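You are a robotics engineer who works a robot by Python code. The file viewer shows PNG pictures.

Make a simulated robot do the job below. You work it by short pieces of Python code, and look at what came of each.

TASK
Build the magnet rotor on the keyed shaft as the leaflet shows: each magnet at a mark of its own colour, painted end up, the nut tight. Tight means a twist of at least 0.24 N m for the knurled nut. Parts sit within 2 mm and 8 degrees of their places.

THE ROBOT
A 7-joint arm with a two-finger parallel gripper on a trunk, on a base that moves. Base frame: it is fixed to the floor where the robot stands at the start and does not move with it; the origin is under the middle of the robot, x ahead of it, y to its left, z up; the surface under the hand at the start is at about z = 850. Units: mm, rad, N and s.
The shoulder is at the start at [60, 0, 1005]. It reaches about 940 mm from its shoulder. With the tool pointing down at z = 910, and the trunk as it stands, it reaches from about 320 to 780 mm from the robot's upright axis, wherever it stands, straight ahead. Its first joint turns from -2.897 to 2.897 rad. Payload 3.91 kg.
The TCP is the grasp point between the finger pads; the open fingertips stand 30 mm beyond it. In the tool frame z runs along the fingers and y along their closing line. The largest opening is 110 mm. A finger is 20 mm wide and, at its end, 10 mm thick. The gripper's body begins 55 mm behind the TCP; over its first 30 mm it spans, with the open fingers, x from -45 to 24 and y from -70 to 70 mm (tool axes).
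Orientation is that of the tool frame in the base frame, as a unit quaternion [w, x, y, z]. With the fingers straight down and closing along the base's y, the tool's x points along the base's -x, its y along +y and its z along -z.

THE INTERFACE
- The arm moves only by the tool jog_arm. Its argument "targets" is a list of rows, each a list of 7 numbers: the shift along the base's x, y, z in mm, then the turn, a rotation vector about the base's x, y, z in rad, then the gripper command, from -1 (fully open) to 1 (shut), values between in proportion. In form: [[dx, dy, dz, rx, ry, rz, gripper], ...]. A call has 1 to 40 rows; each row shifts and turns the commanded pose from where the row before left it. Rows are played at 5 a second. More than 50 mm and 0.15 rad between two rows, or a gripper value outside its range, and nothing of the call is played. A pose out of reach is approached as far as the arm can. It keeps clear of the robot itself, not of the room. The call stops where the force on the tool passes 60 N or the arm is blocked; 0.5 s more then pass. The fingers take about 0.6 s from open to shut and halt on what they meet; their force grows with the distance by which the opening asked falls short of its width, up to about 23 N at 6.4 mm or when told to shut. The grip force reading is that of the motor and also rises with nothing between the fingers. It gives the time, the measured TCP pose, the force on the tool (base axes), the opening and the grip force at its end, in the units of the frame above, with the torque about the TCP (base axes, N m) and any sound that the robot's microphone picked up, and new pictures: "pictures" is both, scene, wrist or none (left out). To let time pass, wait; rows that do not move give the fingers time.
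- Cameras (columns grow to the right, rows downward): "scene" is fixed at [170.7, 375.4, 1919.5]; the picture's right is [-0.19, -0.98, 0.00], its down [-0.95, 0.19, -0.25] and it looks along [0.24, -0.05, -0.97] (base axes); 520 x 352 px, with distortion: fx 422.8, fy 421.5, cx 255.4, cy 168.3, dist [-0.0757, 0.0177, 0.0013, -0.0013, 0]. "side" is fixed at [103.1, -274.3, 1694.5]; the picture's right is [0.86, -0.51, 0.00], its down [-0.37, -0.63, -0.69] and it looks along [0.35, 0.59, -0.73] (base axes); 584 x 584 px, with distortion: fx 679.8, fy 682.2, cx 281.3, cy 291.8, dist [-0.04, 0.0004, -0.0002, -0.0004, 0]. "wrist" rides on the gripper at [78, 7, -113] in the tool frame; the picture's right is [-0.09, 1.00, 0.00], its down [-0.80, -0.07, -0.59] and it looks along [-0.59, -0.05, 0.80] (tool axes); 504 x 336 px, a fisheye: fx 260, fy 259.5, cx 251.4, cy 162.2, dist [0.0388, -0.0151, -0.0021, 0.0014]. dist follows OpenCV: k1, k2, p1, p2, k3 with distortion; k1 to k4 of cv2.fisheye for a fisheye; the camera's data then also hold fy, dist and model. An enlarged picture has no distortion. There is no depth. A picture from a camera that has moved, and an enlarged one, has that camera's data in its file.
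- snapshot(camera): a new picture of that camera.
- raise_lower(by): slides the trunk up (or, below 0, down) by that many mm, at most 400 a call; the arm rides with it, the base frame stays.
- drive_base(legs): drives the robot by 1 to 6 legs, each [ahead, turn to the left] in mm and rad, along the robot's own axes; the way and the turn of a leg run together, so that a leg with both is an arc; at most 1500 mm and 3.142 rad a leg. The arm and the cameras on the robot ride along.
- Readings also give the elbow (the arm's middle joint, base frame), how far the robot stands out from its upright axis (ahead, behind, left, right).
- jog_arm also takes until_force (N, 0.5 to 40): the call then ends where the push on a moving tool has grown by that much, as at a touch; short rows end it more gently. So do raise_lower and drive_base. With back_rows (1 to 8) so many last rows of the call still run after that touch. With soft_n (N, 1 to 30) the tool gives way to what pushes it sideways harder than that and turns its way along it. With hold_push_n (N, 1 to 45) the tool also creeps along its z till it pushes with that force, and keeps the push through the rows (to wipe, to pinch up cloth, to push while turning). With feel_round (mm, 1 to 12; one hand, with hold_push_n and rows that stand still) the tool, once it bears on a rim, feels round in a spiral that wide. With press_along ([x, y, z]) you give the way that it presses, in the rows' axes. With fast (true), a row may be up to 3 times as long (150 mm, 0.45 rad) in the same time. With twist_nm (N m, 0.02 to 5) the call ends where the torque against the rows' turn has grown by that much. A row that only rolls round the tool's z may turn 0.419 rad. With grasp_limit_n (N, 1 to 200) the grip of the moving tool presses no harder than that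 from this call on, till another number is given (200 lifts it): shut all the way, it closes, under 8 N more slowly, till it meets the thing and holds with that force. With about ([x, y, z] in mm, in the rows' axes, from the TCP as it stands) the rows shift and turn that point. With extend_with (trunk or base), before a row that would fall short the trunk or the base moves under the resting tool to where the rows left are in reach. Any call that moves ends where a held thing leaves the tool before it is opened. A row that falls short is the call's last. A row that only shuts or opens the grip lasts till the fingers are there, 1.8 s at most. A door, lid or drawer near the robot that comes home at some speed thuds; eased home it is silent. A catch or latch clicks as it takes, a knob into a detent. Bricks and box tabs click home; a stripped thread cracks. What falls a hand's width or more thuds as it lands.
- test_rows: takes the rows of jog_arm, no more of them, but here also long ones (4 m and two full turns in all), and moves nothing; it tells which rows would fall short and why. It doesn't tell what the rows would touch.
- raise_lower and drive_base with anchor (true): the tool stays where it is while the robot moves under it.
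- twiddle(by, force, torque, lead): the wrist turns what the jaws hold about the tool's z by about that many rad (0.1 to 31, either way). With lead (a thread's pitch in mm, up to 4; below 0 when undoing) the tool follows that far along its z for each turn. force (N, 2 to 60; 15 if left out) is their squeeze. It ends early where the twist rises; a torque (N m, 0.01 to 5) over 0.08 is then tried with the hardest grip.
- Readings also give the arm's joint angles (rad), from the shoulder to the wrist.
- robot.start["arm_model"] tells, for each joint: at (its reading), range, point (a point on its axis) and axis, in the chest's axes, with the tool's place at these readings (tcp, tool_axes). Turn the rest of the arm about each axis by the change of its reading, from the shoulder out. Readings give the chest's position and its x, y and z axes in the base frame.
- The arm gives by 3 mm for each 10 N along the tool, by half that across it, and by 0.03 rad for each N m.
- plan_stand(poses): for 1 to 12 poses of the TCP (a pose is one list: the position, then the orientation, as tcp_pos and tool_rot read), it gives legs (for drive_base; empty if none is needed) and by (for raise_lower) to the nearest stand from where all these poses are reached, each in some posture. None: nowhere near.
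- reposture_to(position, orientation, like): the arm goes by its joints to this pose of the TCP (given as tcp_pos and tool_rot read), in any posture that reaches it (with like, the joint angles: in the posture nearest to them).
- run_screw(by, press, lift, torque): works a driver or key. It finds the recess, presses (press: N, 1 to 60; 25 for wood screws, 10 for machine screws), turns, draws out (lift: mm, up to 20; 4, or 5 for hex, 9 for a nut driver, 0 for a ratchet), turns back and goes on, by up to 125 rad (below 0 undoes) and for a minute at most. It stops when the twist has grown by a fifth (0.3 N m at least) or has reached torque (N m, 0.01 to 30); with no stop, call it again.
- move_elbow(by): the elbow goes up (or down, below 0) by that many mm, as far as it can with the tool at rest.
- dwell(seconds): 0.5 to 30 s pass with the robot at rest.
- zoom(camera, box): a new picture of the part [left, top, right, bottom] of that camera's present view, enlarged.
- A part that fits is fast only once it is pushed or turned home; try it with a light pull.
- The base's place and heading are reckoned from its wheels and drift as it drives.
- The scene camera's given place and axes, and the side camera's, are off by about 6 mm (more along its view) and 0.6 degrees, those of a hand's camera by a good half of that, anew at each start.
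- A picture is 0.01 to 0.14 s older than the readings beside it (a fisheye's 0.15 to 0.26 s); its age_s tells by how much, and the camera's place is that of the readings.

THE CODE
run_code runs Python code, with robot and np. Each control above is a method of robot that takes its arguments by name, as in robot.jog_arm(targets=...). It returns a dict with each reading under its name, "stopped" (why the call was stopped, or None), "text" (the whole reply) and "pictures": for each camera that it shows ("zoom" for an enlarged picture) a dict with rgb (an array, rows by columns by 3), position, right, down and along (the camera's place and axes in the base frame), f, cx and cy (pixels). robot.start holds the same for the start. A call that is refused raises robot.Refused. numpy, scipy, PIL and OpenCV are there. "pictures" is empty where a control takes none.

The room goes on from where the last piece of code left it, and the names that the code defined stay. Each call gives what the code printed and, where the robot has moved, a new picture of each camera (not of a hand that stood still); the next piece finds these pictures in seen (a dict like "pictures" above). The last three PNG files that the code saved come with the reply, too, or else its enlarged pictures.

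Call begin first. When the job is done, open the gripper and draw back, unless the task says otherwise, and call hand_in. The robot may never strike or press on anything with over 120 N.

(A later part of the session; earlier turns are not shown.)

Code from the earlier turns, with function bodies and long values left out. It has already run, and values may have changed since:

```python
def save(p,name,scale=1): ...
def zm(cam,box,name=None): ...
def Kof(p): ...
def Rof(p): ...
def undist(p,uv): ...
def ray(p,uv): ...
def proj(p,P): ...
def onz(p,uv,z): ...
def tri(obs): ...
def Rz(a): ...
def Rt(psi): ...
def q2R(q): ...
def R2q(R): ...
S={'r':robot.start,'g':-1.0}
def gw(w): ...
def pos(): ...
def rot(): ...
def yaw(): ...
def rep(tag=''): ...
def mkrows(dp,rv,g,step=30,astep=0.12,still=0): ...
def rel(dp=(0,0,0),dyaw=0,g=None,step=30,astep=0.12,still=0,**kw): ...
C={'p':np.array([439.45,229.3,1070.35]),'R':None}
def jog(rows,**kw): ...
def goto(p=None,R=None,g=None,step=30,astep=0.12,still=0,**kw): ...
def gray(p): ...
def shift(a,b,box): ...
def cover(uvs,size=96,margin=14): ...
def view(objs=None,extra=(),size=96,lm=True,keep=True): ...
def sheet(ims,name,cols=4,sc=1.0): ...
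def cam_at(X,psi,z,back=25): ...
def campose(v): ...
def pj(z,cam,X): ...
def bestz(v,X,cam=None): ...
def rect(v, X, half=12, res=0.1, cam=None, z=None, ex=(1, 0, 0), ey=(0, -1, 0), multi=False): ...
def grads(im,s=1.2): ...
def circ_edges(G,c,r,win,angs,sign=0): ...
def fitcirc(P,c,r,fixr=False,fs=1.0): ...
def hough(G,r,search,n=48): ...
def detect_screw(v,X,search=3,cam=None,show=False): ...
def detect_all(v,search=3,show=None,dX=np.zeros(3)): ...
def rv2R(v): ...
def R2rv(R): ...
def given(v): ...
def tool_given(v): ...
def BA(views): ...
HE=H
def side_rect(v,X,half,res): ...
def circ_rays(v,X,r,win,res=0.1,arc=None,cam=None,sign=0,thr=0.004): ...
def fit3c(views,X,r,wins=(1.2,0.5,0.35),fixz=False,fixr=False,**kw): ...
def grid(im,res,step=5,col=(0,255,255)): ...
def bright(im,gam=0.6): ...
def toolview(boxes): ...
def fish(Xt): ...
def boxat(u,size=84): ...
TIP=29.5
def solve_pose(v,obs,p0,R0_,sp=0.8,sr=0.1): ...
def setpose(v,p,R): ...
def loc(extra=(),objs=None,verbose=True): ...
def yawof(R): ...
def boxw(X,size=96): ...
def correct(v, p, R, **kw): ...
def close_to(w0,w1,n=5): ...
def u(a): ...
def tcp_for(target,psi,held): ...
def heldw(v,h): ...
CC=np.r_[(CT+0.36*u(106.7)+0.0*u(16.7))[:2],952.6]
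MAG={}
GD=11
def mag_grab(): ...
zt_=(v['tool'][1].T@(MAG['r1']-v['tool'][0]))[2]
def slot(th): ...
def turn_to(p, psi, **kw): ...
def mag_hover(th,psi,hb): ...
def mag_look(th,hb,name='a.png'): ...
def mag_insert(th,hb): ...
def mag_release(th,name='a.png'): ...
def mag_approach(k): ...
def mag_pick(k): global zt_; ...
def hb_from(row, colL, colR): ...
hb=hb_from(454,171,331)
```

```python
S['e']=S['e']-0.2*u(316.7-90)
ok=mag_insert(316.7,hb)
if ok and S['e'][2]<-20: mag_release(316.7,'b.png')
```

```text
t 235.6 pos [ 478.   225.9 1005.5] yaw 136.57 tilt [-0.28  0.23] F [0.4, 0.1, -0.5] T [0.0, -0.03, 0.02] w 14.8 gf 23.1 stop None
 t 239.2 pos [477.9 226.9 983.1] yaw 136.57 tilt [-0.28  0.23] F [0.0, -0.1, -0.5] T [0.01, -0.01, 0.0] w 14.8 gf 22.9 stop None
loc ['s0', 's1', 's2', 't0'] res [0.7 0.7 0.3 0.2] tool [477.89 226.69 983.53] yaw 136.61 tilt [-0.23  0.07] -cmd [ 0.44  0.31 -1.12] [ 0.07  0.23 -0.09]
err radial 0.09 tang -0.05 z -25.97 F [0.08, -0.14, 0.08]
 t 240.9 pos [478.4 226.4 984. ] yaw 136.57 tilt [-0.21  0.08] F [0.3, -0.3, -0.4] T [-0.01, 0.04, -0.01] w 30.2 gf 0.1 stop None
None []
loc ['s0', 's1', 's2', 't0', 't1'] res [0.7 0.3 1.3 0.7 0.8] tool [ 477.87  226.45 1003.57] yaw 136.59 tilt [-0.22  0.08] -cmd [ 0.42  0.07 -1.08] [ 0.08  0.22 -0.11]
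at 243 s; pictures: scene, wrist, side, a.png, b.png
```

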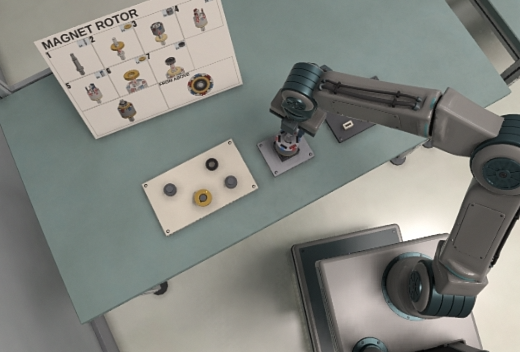

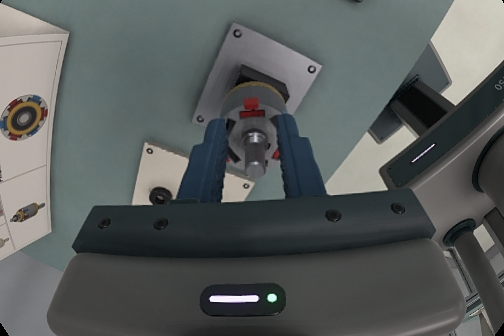

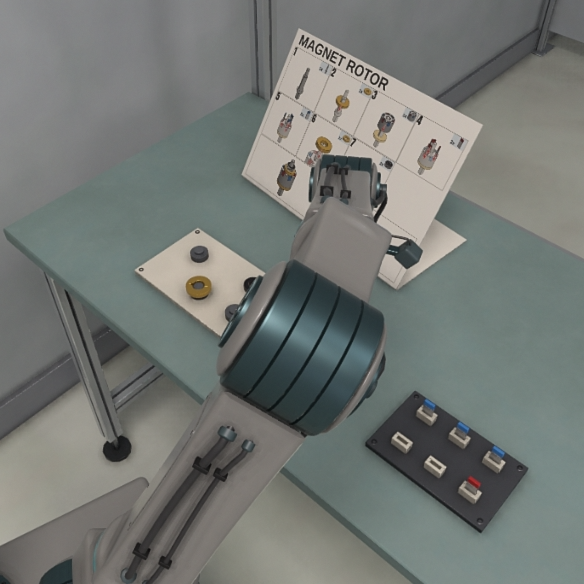

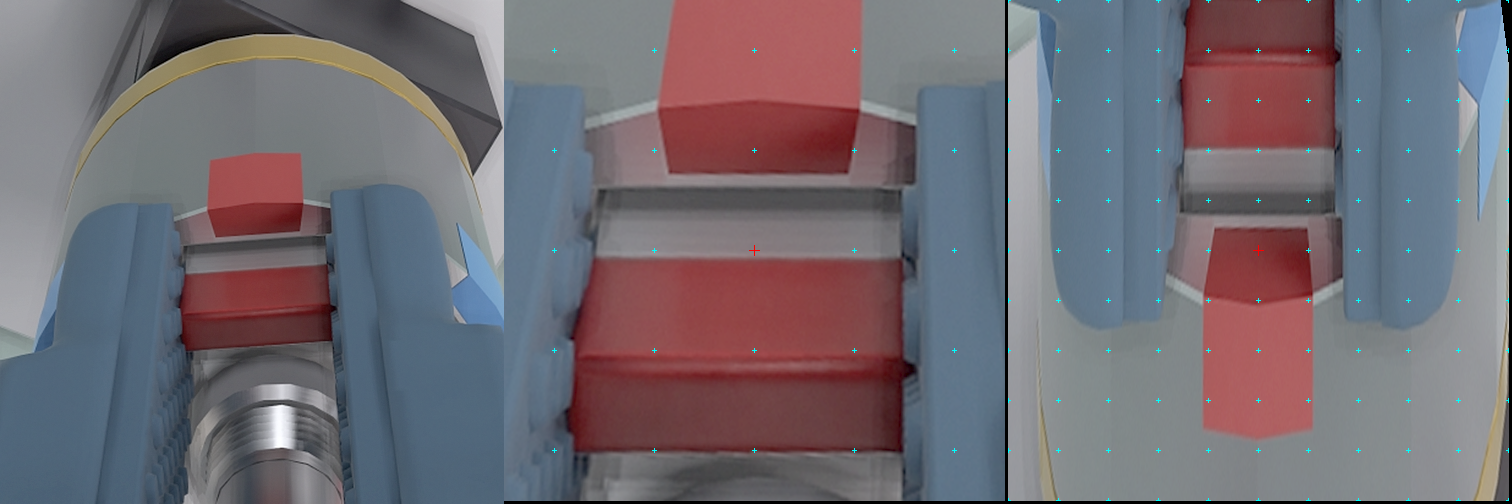

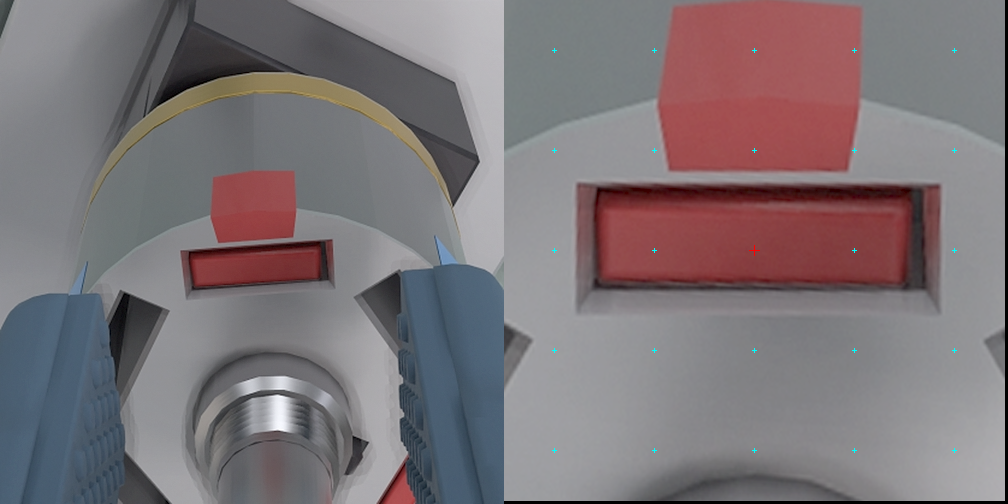

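```python
tv=mag_pick('r3')
```

```text
loc ['m1', 'm3'] res [0.1 0.2] tool [526.56 -38.78 939.49] yaw 16.84 tilt [ 0.11 -0.01] -cmd [ 1.14 -0.36 -0.51] [-0.01 -0.11  0.14]
 t 252.6 pos [523.3 -38.1 916.7] yaw 16.80 tilt [0.11 0.02] F [-0.5, 0.1, -0.1] T [0.02, -0.03, -0.03] w 30.2 gf 0.0 stop None
loc ['m1', 'm3'] res [0.1 0.1] tool [524.42 -38.36 918.12] yaw 16.82 tilt [0.11 0.01] -cmd [ 0.15 -0.31 -0.19] [ 0.01 -0.11  0.12]
magnet in tool [-0.9  -0.33 18.82]
 t 256.6 pos [523.6 -38.  916.7] yaw 16.80 tilt [0. 0.] F [-0.2, -0.4, 0.9] T [-0.02, -0.01, 0.01] w 15.0 gf 23.3 stop None
 t 258.3 pos [524.1 -39.5 937.7] yaw 16.68 tilt [ 0.24 -0.08] F [0.3, -0.2, 0.4] T [0.03, 0.0, 0.0] w 15.0 gf 22.8 stop None
 t 259.6 pos [524.5 -37.8 962.6] yaw 16.91 tilt [ 0.13 -0.1 ] F [-1.3, 0.0, -0.4] T [-0.01, 0.0, 0.02] w 15.0 gf 22.2 stop None
at 260 s; pictures: scene, wrist, side, a.png
```

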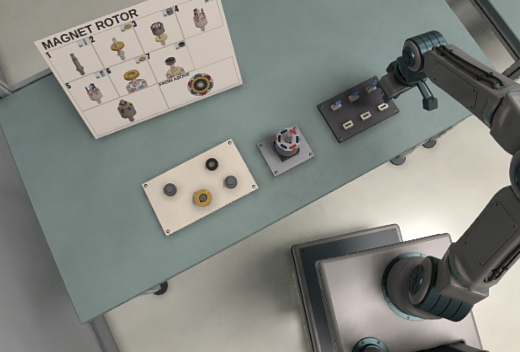

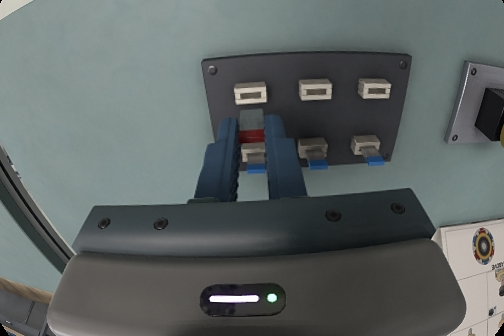

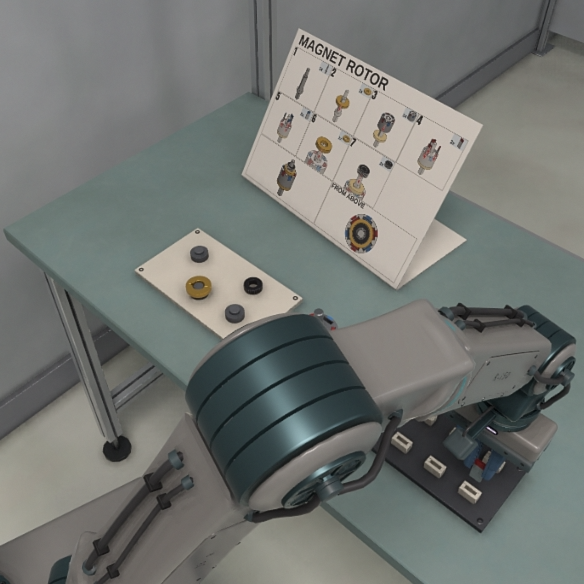

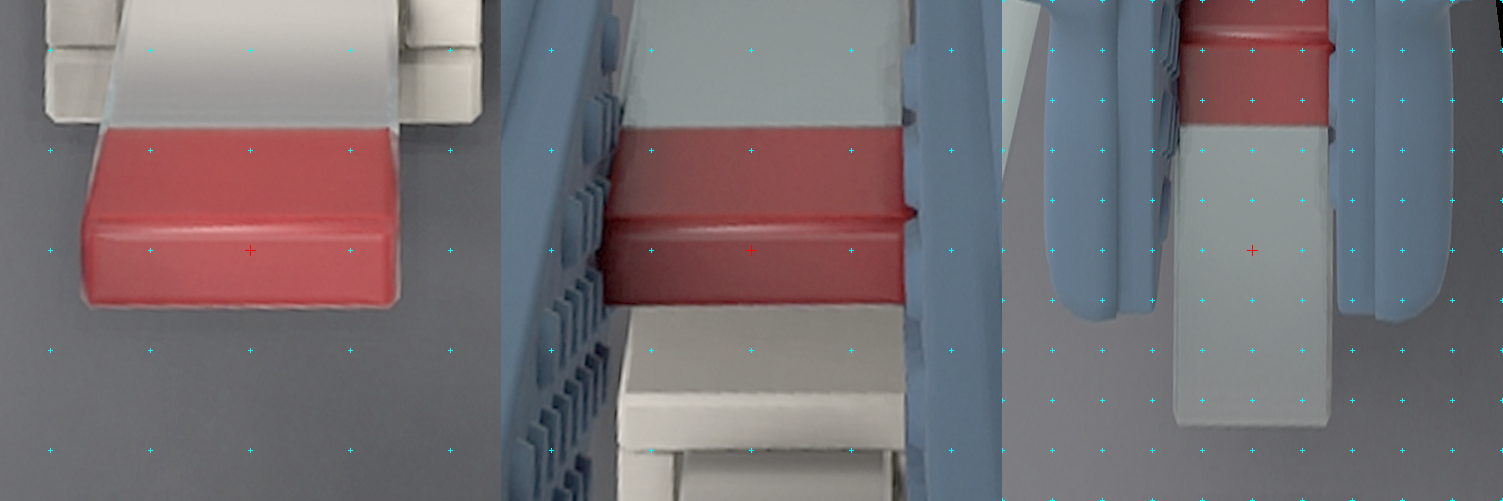

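```python
hb=hb_from(426,172,330); print(hb)
v=mag_hover(76.7,-103.3,hb); print(S['r']['joint angles'])
```

```text
[-0.4   0.06 57.72]
 t 266.6 pos [ 467.4  263.4 1029.6] yaw -103.24 tilt [-0.07  0.09] F [0.6, -0.7, -0.7] T [0.0, 0.0, -0.01] w 15.0 gf 23.5 stop None
loc ['s0', 's2', 's3', 't1'] res [0.2 0.2 0.2 0.3] tool [ 468.75  262.71 1029.1 ] yaw -103.19 tilt [0.02 0.02] -cmd [1.34 0.57 1.28] [ 0.02 -0.02  0.11]
err [ 1.36  0.59 18.78]
 t 270.0 pos [ 466.8  262.1 1012.6] yaw -103.24 tilt [-0.07  0.09] F [0.3, -0.3, 0.3] T [0.0, -0.03, -0.01] w 15.0 gf 22.7 stop None
loc ['s0', 's2', 's3', 't1'] res [0.5 1.  0.6 0.2] tool [ 467.42  262.86 1012.63] yaw -103.16 tilt [ 0.06 -0.03] -cmd [1.37 1.31 1.09] [-0.03 -0.06  0.14]
err radial 0.69 tang -0.09 z 2.31 F [0.0, 0.01, -0.32]
[-0.208, 0.36, 0.457, 1.742, -0.176, 1.082, 2.525]
at 271 s; pictures: scene, wrist, side, a.png
```

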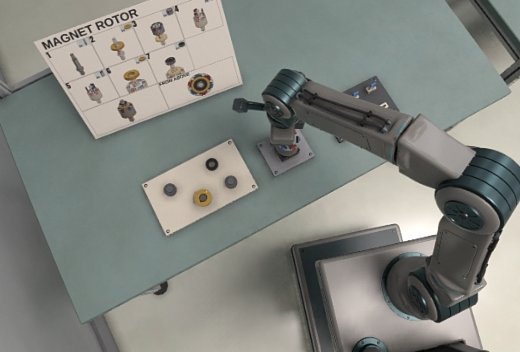

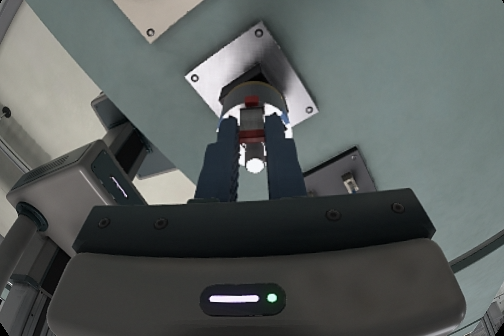

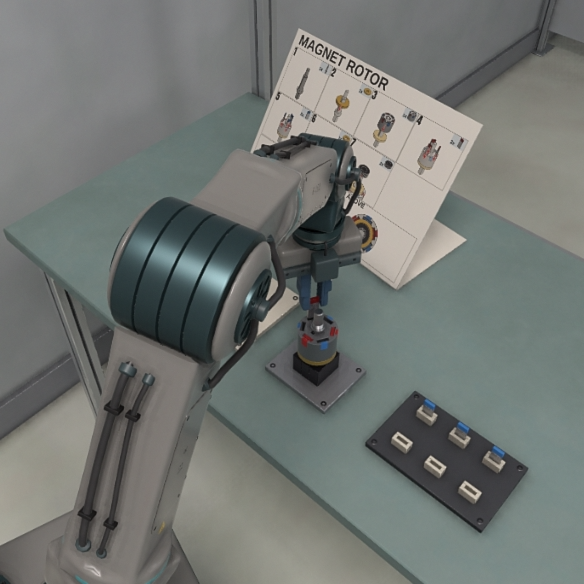

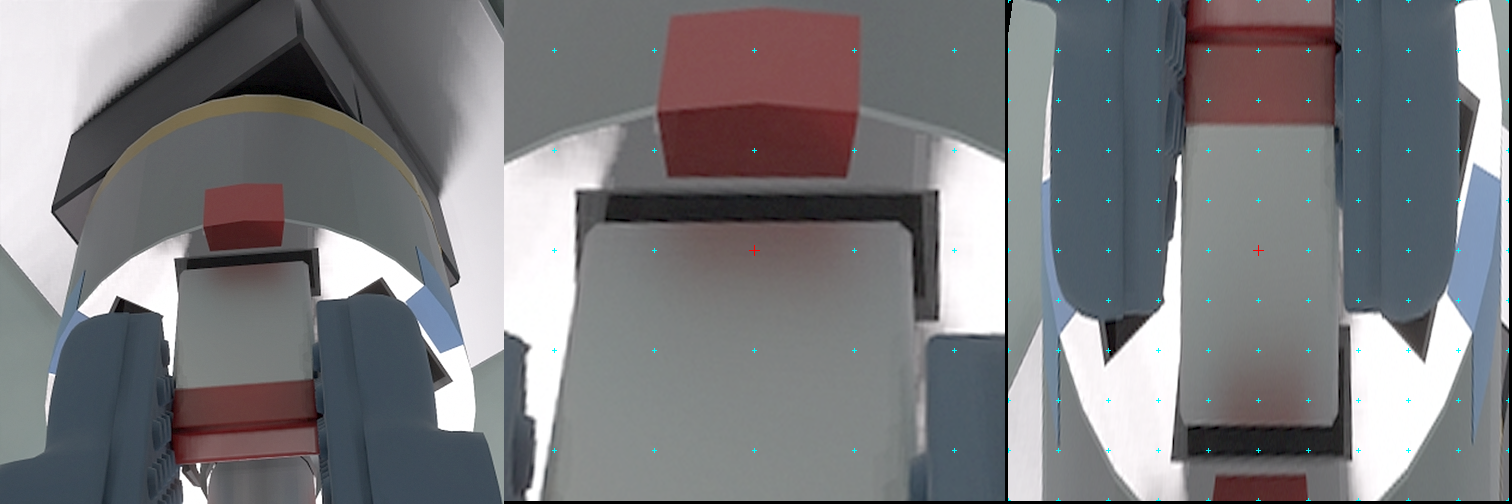

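```python
CC=CC+0.18*u(76.7-90)*0.7-0.2*u(76.7)
th=76.7
e=heldw(v,hb)-slot(th); rel([-e[0],-e[1],0],still=2); v=mag_look(th,hb)
if np.linalg.norm(S['e'][:2])<0.7:
    S['e']=S['e']*0.6
    ok=mag_insert(th,hb)
    if ok and S['e'][2]<-20: mag_release(th,'b.png')
```

```text
loc ['s0', 's2', 's3', 'm0', 't1'] res [0.8 0.7 1.3 0.9 0.3] tool [ 467.44  261.78 1013.43] yaw -103.19 tilt [0.01 0.08] -cmd [1.38 1.15 1.89] [ 0.08 -0.01  0.11]
err radial -0.06 tang -0.03 z 3.12 F [0.01, 0.11, 0.13]
 t 274.8 pos [ 467.6  261.5 1005. ] yaw -103.24 tilt [-0.07  0.09] F [-0.2, -0.2, 0.5] T [-0.01, -0.01, 0.02] w 15.0 gf 23.0 stop None
 t 278.4 pos [466.5 261.1 983. ] yaw -103.24 tilt [-0.07  0.09] F [-0.1, -0.3, -0.2] T [-0.03, -0.01, 0.01] w 15.0 gf 23.0 stop None
loc ['s0', 's2', 's3', 'm0', 't1'] res [1.  0.9 0.4 0.5 0.4] tool [467.22 261.83 983.46] yaw -103.15 tilt [0.07 0.01] -cmd [1.14 1.16 1.35] [ 0.01 -0.07  0.15]
err radial -0.12 tang -0.17 z -26.86 F [0.18, -0.24, -0.01]
 t 280.1 pos [466.4 261.1 982.9] yaw -103.24 tilt [0.09 0.07] F [-0.3, 0.5, 0.5] T [0.02, -0.02, 0.0] w 30.0 gf 0.0 stop None
None []
loc ['s0', 's2', 's3', 'm0', 't1'] res [1.1 0.6 0.2 0.9 0.4] tool [ 467.53  261.7  1004.1 ] yaw -103.17 tilt [0.06 0.06] -cmd [1.45 1.03 2.  ] [ 0.06 -0.06  0.13]
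at 282 s; pictures: scene, wrist, side, a.png, b.png
```

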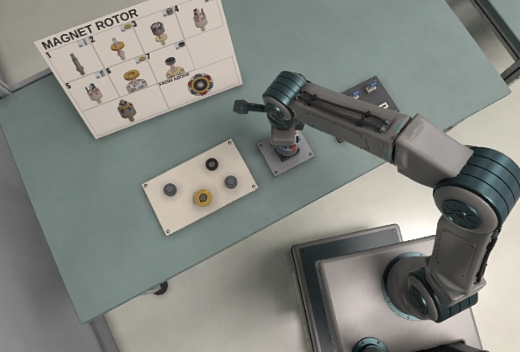

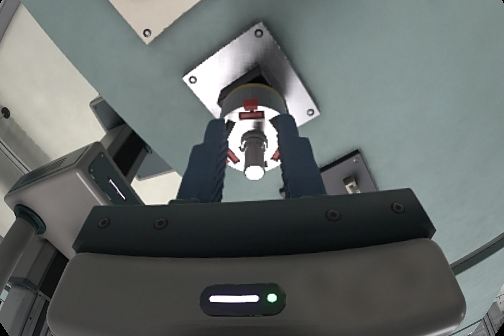

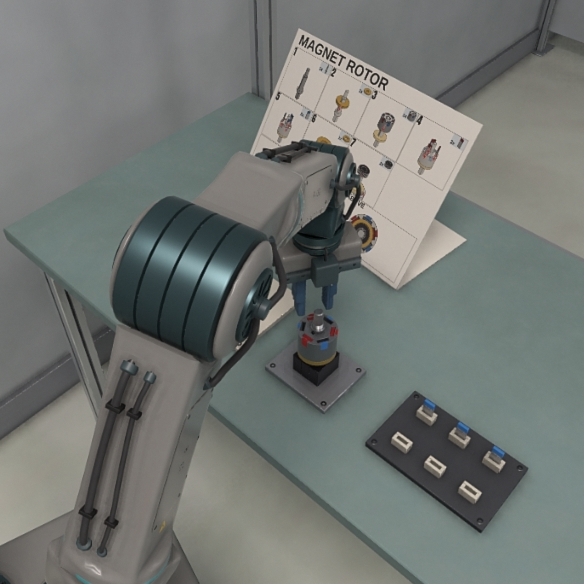

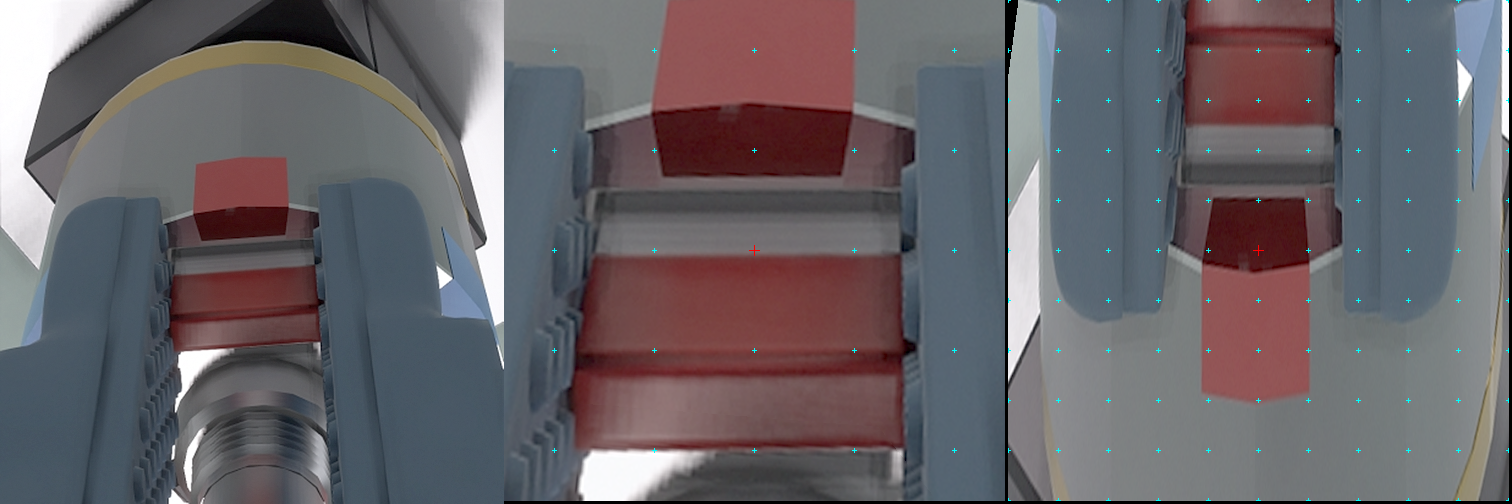

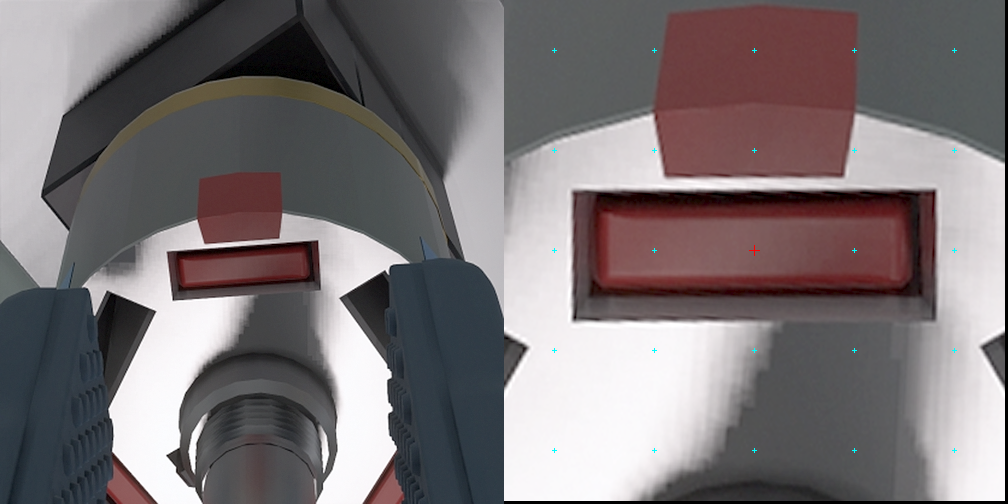

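```python
CC=CC-0.15*u(76.7)
tv=mag_pick('b1')
```

```text
loc ['s0', 'm1'] res [0.  0.1] tool [551.4   85.35 941.21] yaw 16.65 tilt [-0.05 -0.07] -cmd [0.02 1.14 1.21] [-0.07  0.05 -0.05]
 t 292.2 pos [552.7  82.8 918.4] yaw 16.55 tilt [-0.11 -0.02] F [0.8, -0.1, -0.4] T [-0.01, 0.01, 0.0] w 30.0 gf 0.1 stop None
loc ['s0', 'm1'] res [0.1 0. ] tool [552.07  83.02 918.2 ] yaw 16.65 tilt [-0.04 -0.05] -cmd [ 0.72 -0.05  1.6 ] [-0.05  0.04 -0.05]
magnet in tool [ 0.31  1.36 18.9 ]
 t 295.4 pos [551.7  84.1 917.7] yaw 16.55 tilt [-0.11 -0.02] F [-0.1, -0.3, -0.3] T [-0.01, 0.0, 0.01] w 15.0 gf 22.6 stop None
 t 297.2 pos [551.4  82.9 938.4] yaw 16.55 tilt [-0.11 -0.02] F [1.2, 0.4, -0.2] T [0.02, 0.03, 0.02] w 15.0 gf 22.8 stop None
 t 298.5 pos [551.9  83.6 963.4] yaw 16.55 tilt [-0.11 -0.02] F [-0.1, -0.3, 0.2] T [0.01, 0.01, 0.04] w 15.0 gf 22.9 stop None
at 299 s; pictures: scene, wrist, side, a.png
```

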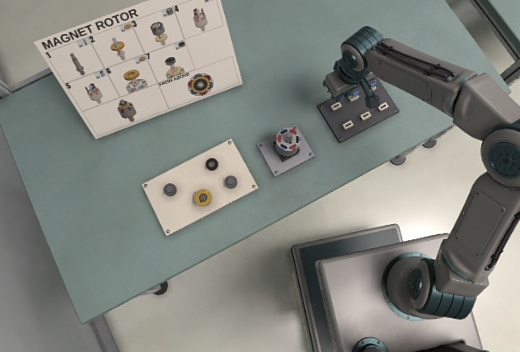

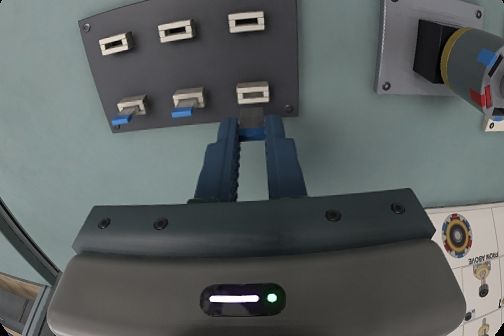

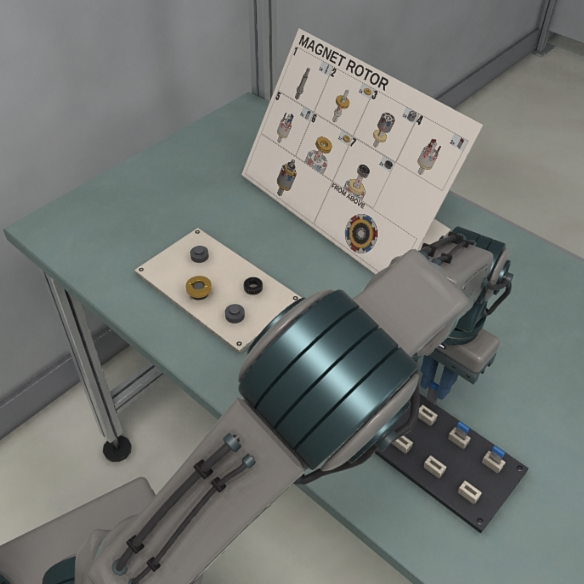

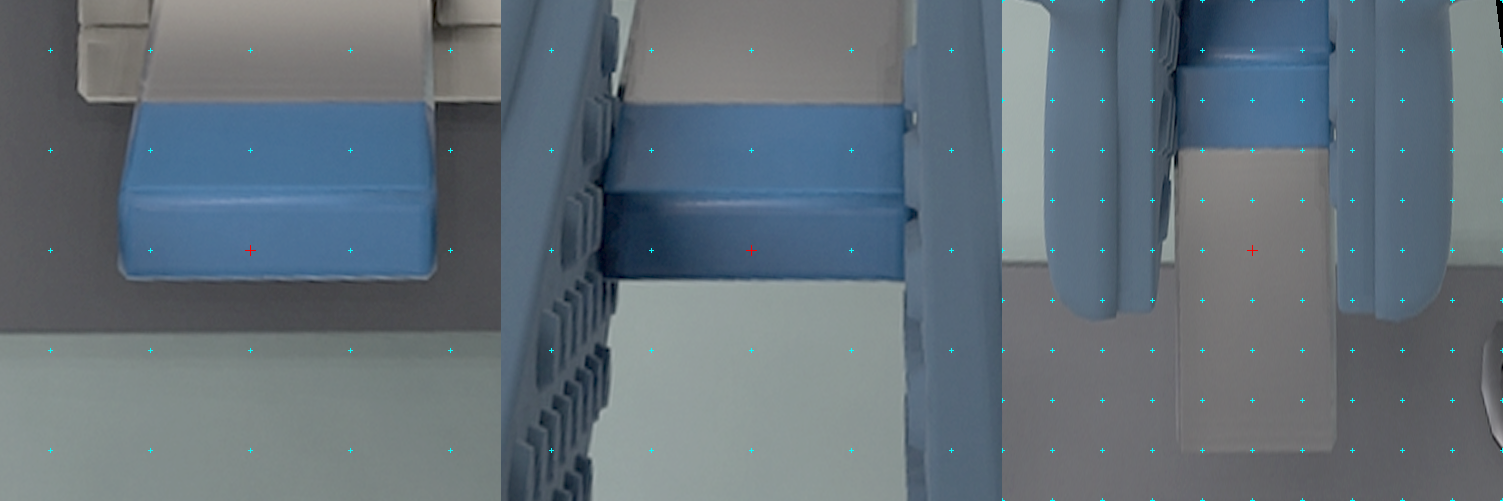

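```python
hb=hb_from(452,175,335); print(hb)
th=256.7
v=mag_hover(th,76.7,hb)
if np.linalg.norm(S['e'][:2])>0.5:
    e=S['e']; rel([-e[0],-e[1],0],still=2); v=mag_look(th,hb)
```

```text
[ 0.77  0.56 57.8 ]
 t 303.3 pos [ 459.   221.3 1030.1] yaw 76.60 tilt [ 0.07 -0.09] F [0.8, 0.1, 0.2] T [0.01, 0.0, -0.02] w 15.0 gf 23.4 stop None
loc ['s0', 's1', 's3', 'm0', 't0', 't1'] res [0.7 0.1 0.5 0.7 0.2 0.5] tool [ 459.35  220.79 1030.09] yaw 76.66 tilt [-0.01 -0.08] -cmd [1.11 0.64 2.19] [-0.08  0.01 -0.04]
err [ 1.1   0.56 19.7 ]
 t 306.6 pos [ 458.   220.  1012.4] yaw 76.60 tilt [0. 0.] F [0.1, 0.1, 0.4] T [-0.01, 0.02, 0.01] w 15.0 gf 23.6 stop None
loc ['s0', 's1', 's3', 'm0', 't0', 't1'] res [1.  0.4 0.3 1.1 0.1 0.6] tool [ 458.34  219.6  1012.49] yaw 76.65 tilt [ 0.02 -0.12] -cmd [1.2  0.02 1.79] [-0.12 -0.02 -0.05]
err radial 0.62 tang -0.28 z 2.09 F [0.1, -0.19, 0.03]
loc ['s0', 's1', 's3', 'm0', 't0', 't1'] res [0.4 0.8 0.4 0.9 0.8 0.3] tool [ 458.66  220.8  1012.25] yaw 76.64 tilt [ 0.01 -0.15] -cmd [1.65 0.56 1.54] [-0.15 -0.01 -0.06]
err radial -0.60 tang -0.30 z 1.85 F [0.18, -0.05, -0.37]
at 308 s; pictures: scene, wrist, side, a.png
```

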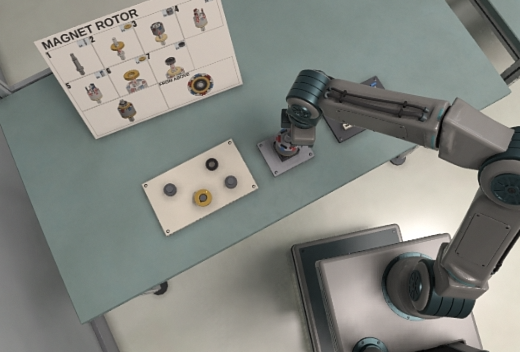

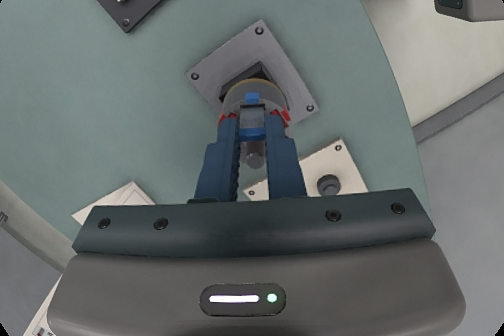

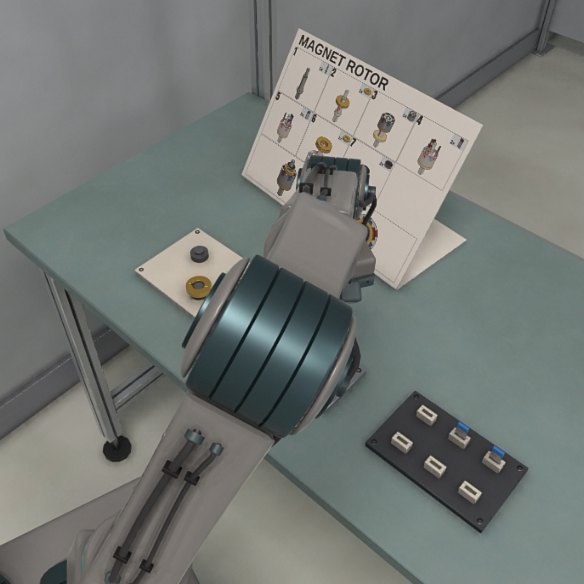

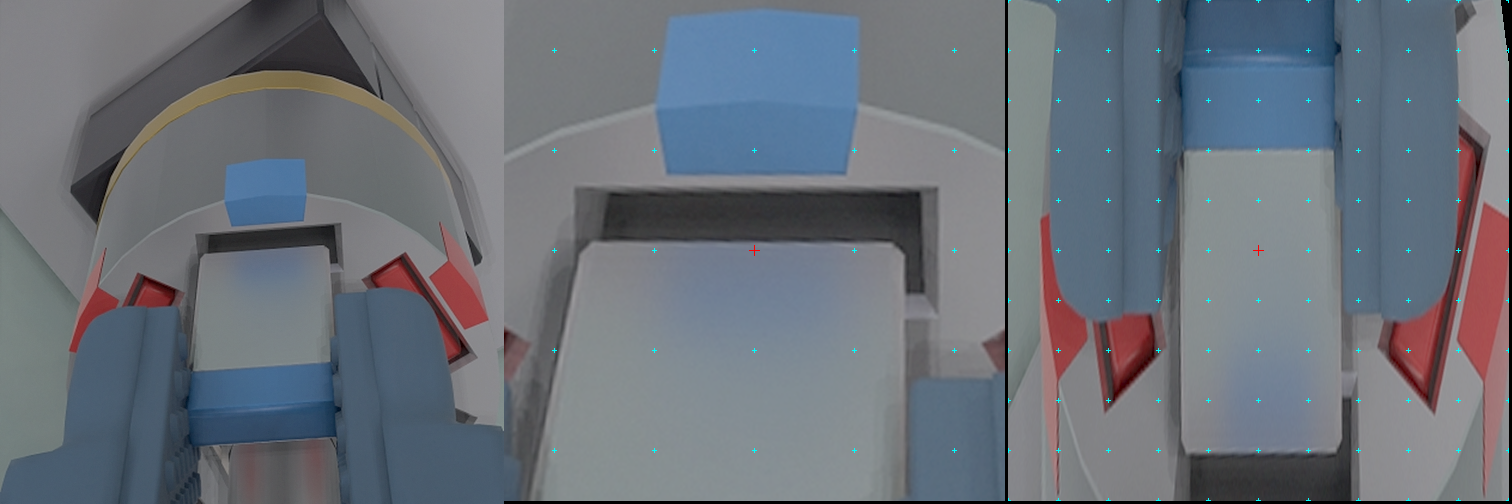

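```python
S['e']=-0.35*u(th)-0.4*u(th-90)
ok=mag_insert(th,hb)
if ok and S['e'][2]<-20: mag_release(th,'b.png')
```

```text
t 311.4 pos [ 458.1  220.2 1006.3] yaw 76.60 tilt [ 0.07 -0.09] F [0.9, -0.6, -0.3] T [-0.08, 0.01, 0.03] w 15.0 gf 23.0 stop None
 t 315.0 pos [457.3 220.7 984.8] yaw 76.60 tilt [0. 0.] F [0.6, -0.3, -1.0] T [0.02, 0.01, 0.01] w 15.0 gf 22.3 stop None
loc ['s0', 's1', 's3', 'm0', 't1'] res [1.4 0.5 0.3 1.4 0.8] tool [457.64 220.4  984.69] yaw 76.64 tilt [ 0.02 -0.09] -cmd [1.09 0.4  2.23] [-0.09 -0.02 -0.06]
err radial -0.03 tang 0.60 z -25.71 F [0.05, -0.17, -0.42]
 t 316.5 pos [457.5 221.  984.7] yaw 76.60 tilt [ 0.07 -0.09] F [-0.1, 0.1, 0.5] T [0.0, 0.0, -0.01] w 30.0 gf 0.1 stop None
None []
loc ['s0', 's1', 's3', 'm0', 't0', 't1'] res [1.2 0.3 0.4 0.9 0.9 1.3] tool [ 457.39  220.63 1004.69] yaw 76.66 tilt [ 0.06 -0.13] -cmd [0.85 0.63 2.23] [-0.13 -0.06 -0.04]
at 318 s; pictures: scene, wrist, side, a.png, b.png
```

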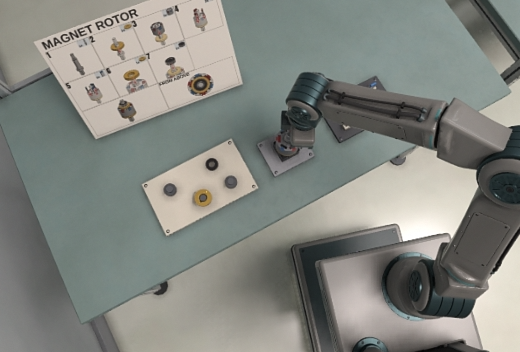

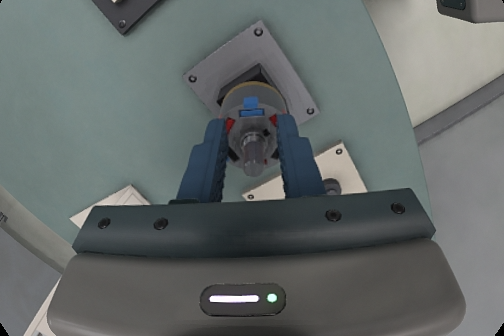

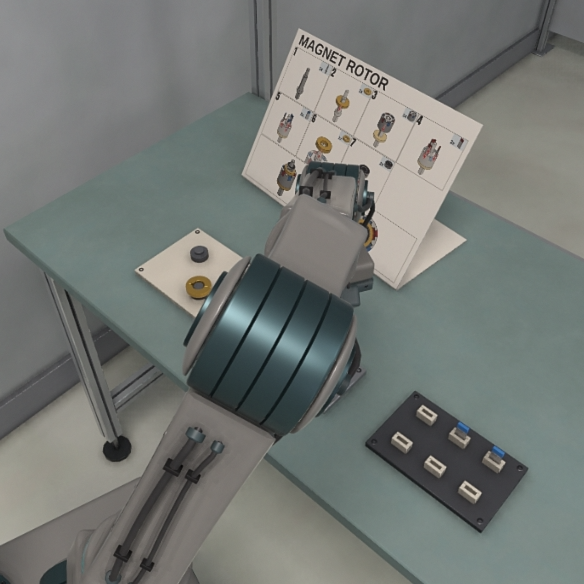

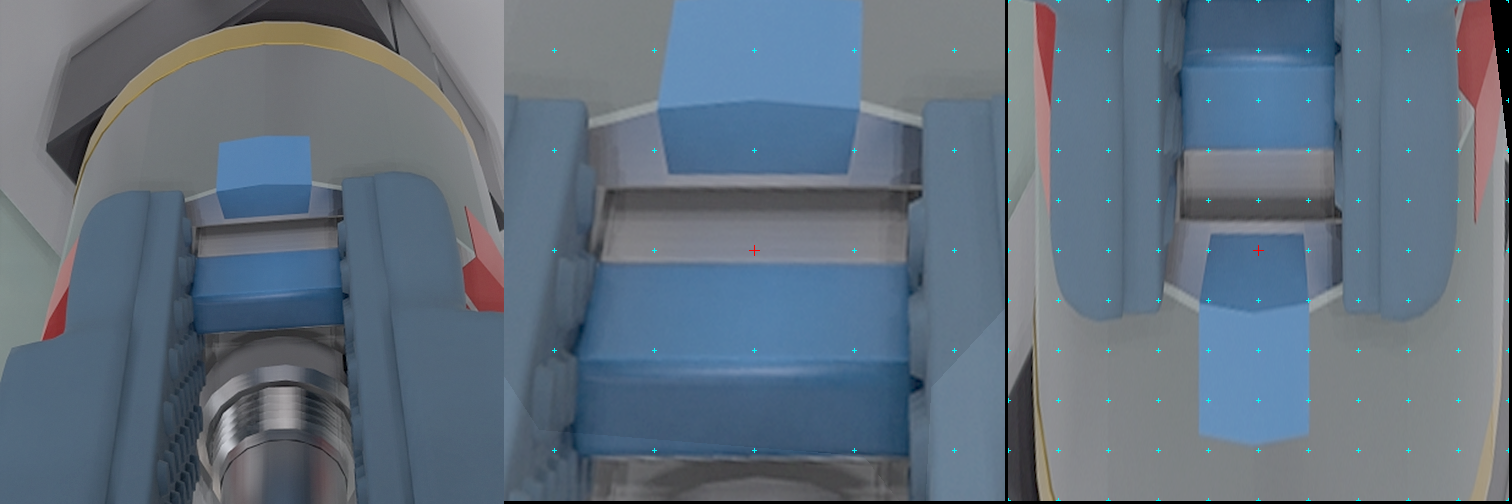

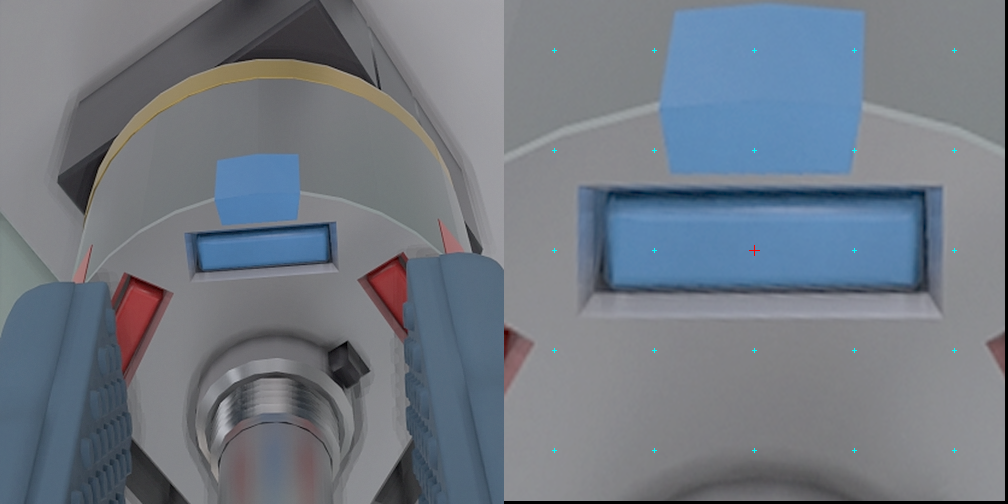

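```python
tv=mag_pick('b2')
```

```text
loc ['s0', 'm0', 'm2'] res [0.4 0.5 0.2] tool [568.33  32.17 942.62] yaw 16.87 tilt [-0.11 -0.03] -cmd [1.15 0.64 2.62] [-0.03  0.11  0.17]
 t 326.6 pos [566.1  31.7 916.8] yaw 16.80 tilt [-0.23 -0.03] F [0.5, -1.1, 0.0] T [0.02, 0.05, 0.02] w 30.0 gf 0.1 stop None
loc ['s0', 'm0'] res [0.2 0.1] tool [566.56  31.63 917.36] yaw 16.78 tilt [-0.07 -0.05] -cmd [0.53 0.73 2.18] [-0.05  0.07  0.08]
magnet in tool [-0.59 -0.26 18.06]
 t 329.8 pos [566.4  31.9 916.9] yaw 16.80 tilt [-0.23 -0.03] F [0.1, -0.5, 0.5] T [0.02, 0.0, -0.02] w 15.1 gf 23.0 stop None
 t 331.5 pos [566.1  32.  936.1] yaw 16.80 tilt [-0.23 -0.03] F [0.0, -0.3, -1.5] T [-0.01, -0.02, -0.02] w 15.1 gf 23.6 stop None
 t 332.8 pos [566.7  32.5 962. ] yaw 16.80 tilt [-0.23 -0.03] F [0.5, 0.0, -0.2] T [-0.01, 0.0, -0.01] w 15.1 gf 22.6 stop None
at 333 s; pictures: scene, wrist, side, a.png
```

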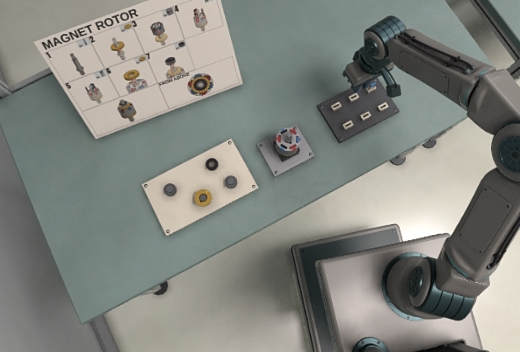

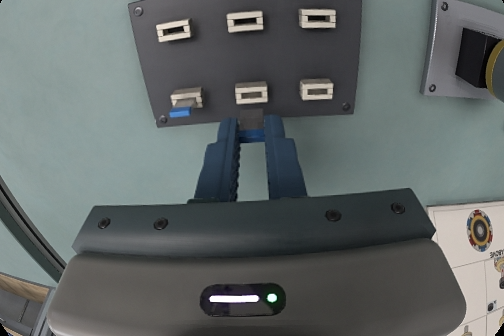

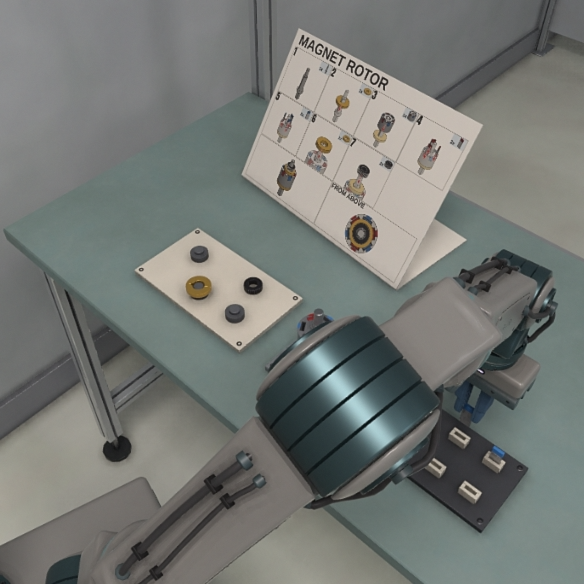

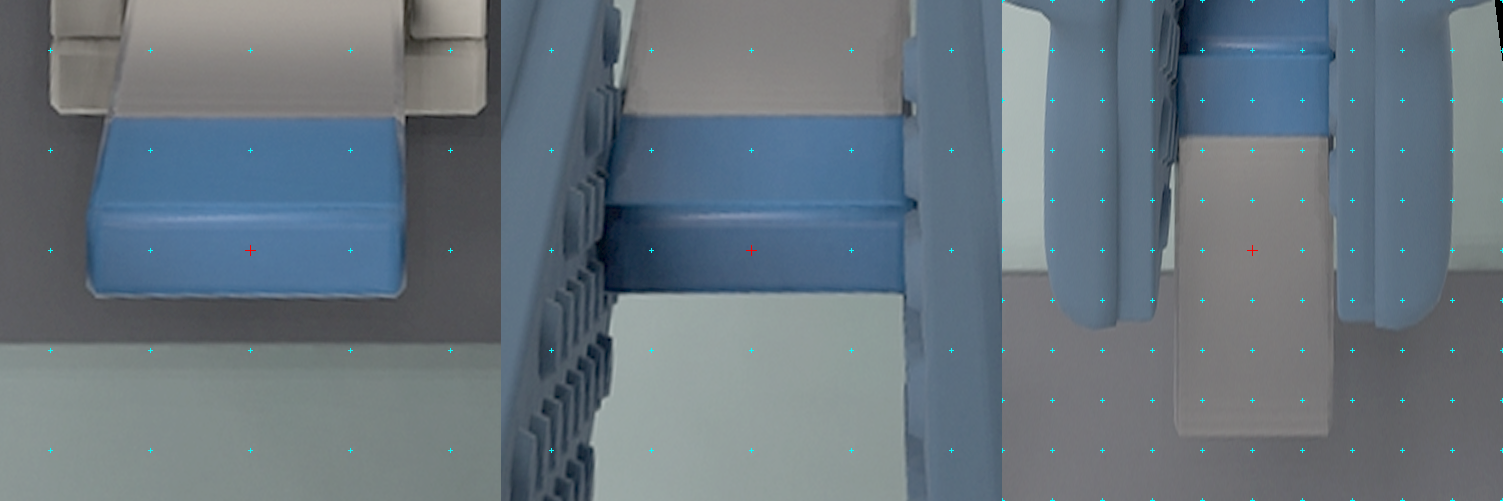

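```python
hb=hb_from(436,173,331); print(hb)
th=136.7
v=mag_hover(th,-43.3,hb)
if np.linalg.norm(S['e'][:2])>0.6:
    e=S['e']*0.6; rel([-e[0],-e[1],0],still=2); v=mag_look(th,hb)
```

```text
[ 0.05  0.2  56.96]
 t 337.5 pos [ 446.6  255.7 1030.2] yaw -43.18 tilt [ 0.21 -0.08] F [-0.4, 0.1, 0.2] T [-0.01, 0.02, -0.04] w 15.1 gf 23.1 stop None
loc ['s1', 's2', 's3', 'm3', 't0'] res [0.9 0.8 0.5 0.7 0.5] tool [ 446.75  255.77 1029.72] yaw -43.11 tilt [0.09 0.08] -cmd [0.03 0.76 2.66] [ 0.08 -0.09  0.19]
err [ 0.12  0.84 20.16]
 t 340.9 pos [ 449.2  255.  1010.3] yaw -43.18 tilt [ 0.21 -0.08] F [-0.8, 0.4, 0.0] T [0.01, -0.01, -0.02] w 15.1 gf 22.6 stop None
loc ['s1', 's2', 's3', 'm3', 't0'] res [0.8 0.2 0.5 0.6 0.6] tool [ 447.79  255.17 1011.02] yaw -43.09 tilt [0.1  0.06] -cmd [1.19 1.   1.62] [ 0.06 -0.1   0.21]
err radial -0.70 tang 0.96 z 1.46 F [-0.21, -0.01, -0.24]
loc ['s1', 's2', 's3', 'm3', 't0'] res [0.6 0.6 0.2 0.3 0.4] tool [ 446.78  255.54 1010.9 ] yaw -43.07 tilt [0.12 0.05] -cmd [0.88 1.5  1.51] [ 0.05 -0.12  0.23]
err radial 0.27 tang 0.54 z 1.35 F [0.09, -0.06, -0.18]
at 343 s; pictures: scene, wrist, side, a.png
```

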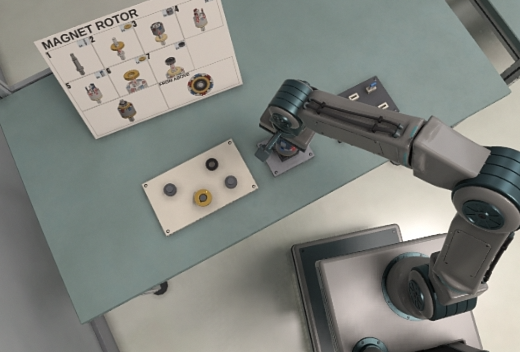

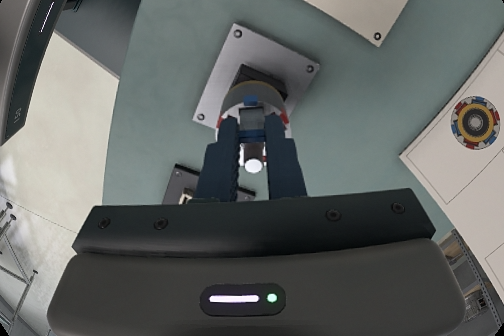

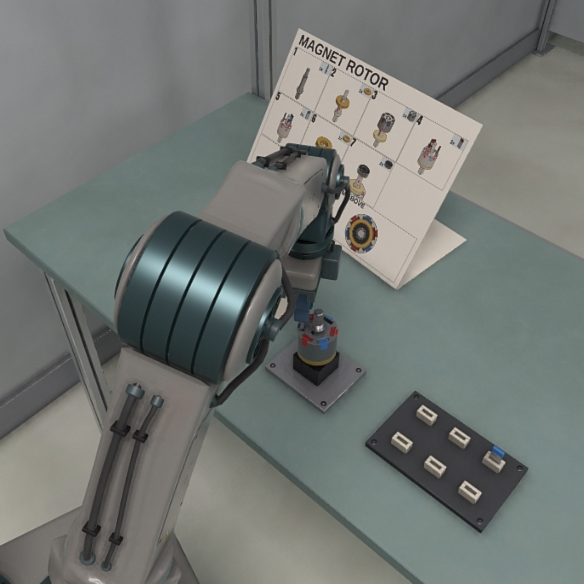

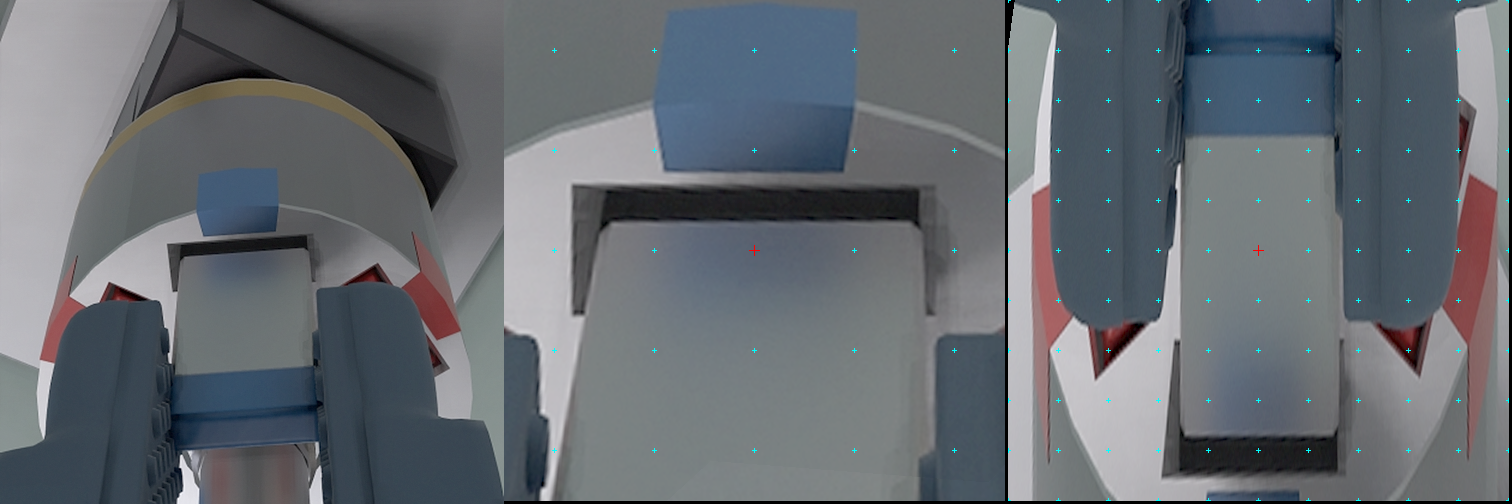

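```python
S['e']=S['e']*0.5
ok=mag_insert(th,hb)
if ok and S['e'][2]<-20: mag_release(th,'b.png')
```

```text
t 345.7 pos [ 446.   255.8 1004.8] yaw -43.18 tilt [ 0.21 -0.08] F [-0.5, -0.5, 0.9] T [0.0, 0.0, 0.03] w 15.1 gf 23.2 stop None
 t 349.1 pos [446.2 254.4 983.3] yaw -43.18 tilt [ 0.21 -0.08] F [0.0, 0.8, -0.7] T [0.04, -0.01, -0.03] w 15.1 gf 23.6 stop None
loc ['s1', 's2', 's3', 't0'] res [0.2 1.2 0.4 0.9] tool [446.36 254.79 984.42] yaw -43.09 tilt [0.14 0.04] -cmd [0.54 1.04 1.93] [ 0.04 -0.14  0.21]
err radial 0.05 tang -0.29 z -25.14 F [-0.11, 0.07, -0.11]
 t 350.8 pos [446.8 254.7 985.9] yaw -43.18 tilt [ 0.21 -0.08] F [-0.1, 0.1, 0.3] T [0.02, -0.03, -0.02] w 30.3 gf 0.0 stop None
None []
loc ['s1', 's2', 's3', 'm3', 't0'] res [1.1 0.4 0.3 1.  0.2] tool [ 446.62  255.42 1004.5 ] yaw -43.11 tilt [0.09 0.11] -cmd [0.8  1.67 2.01] [ 0.11 -0.09  0.19]
at 353 s; pictures: scene, wrist, side, a.png, b.png
```

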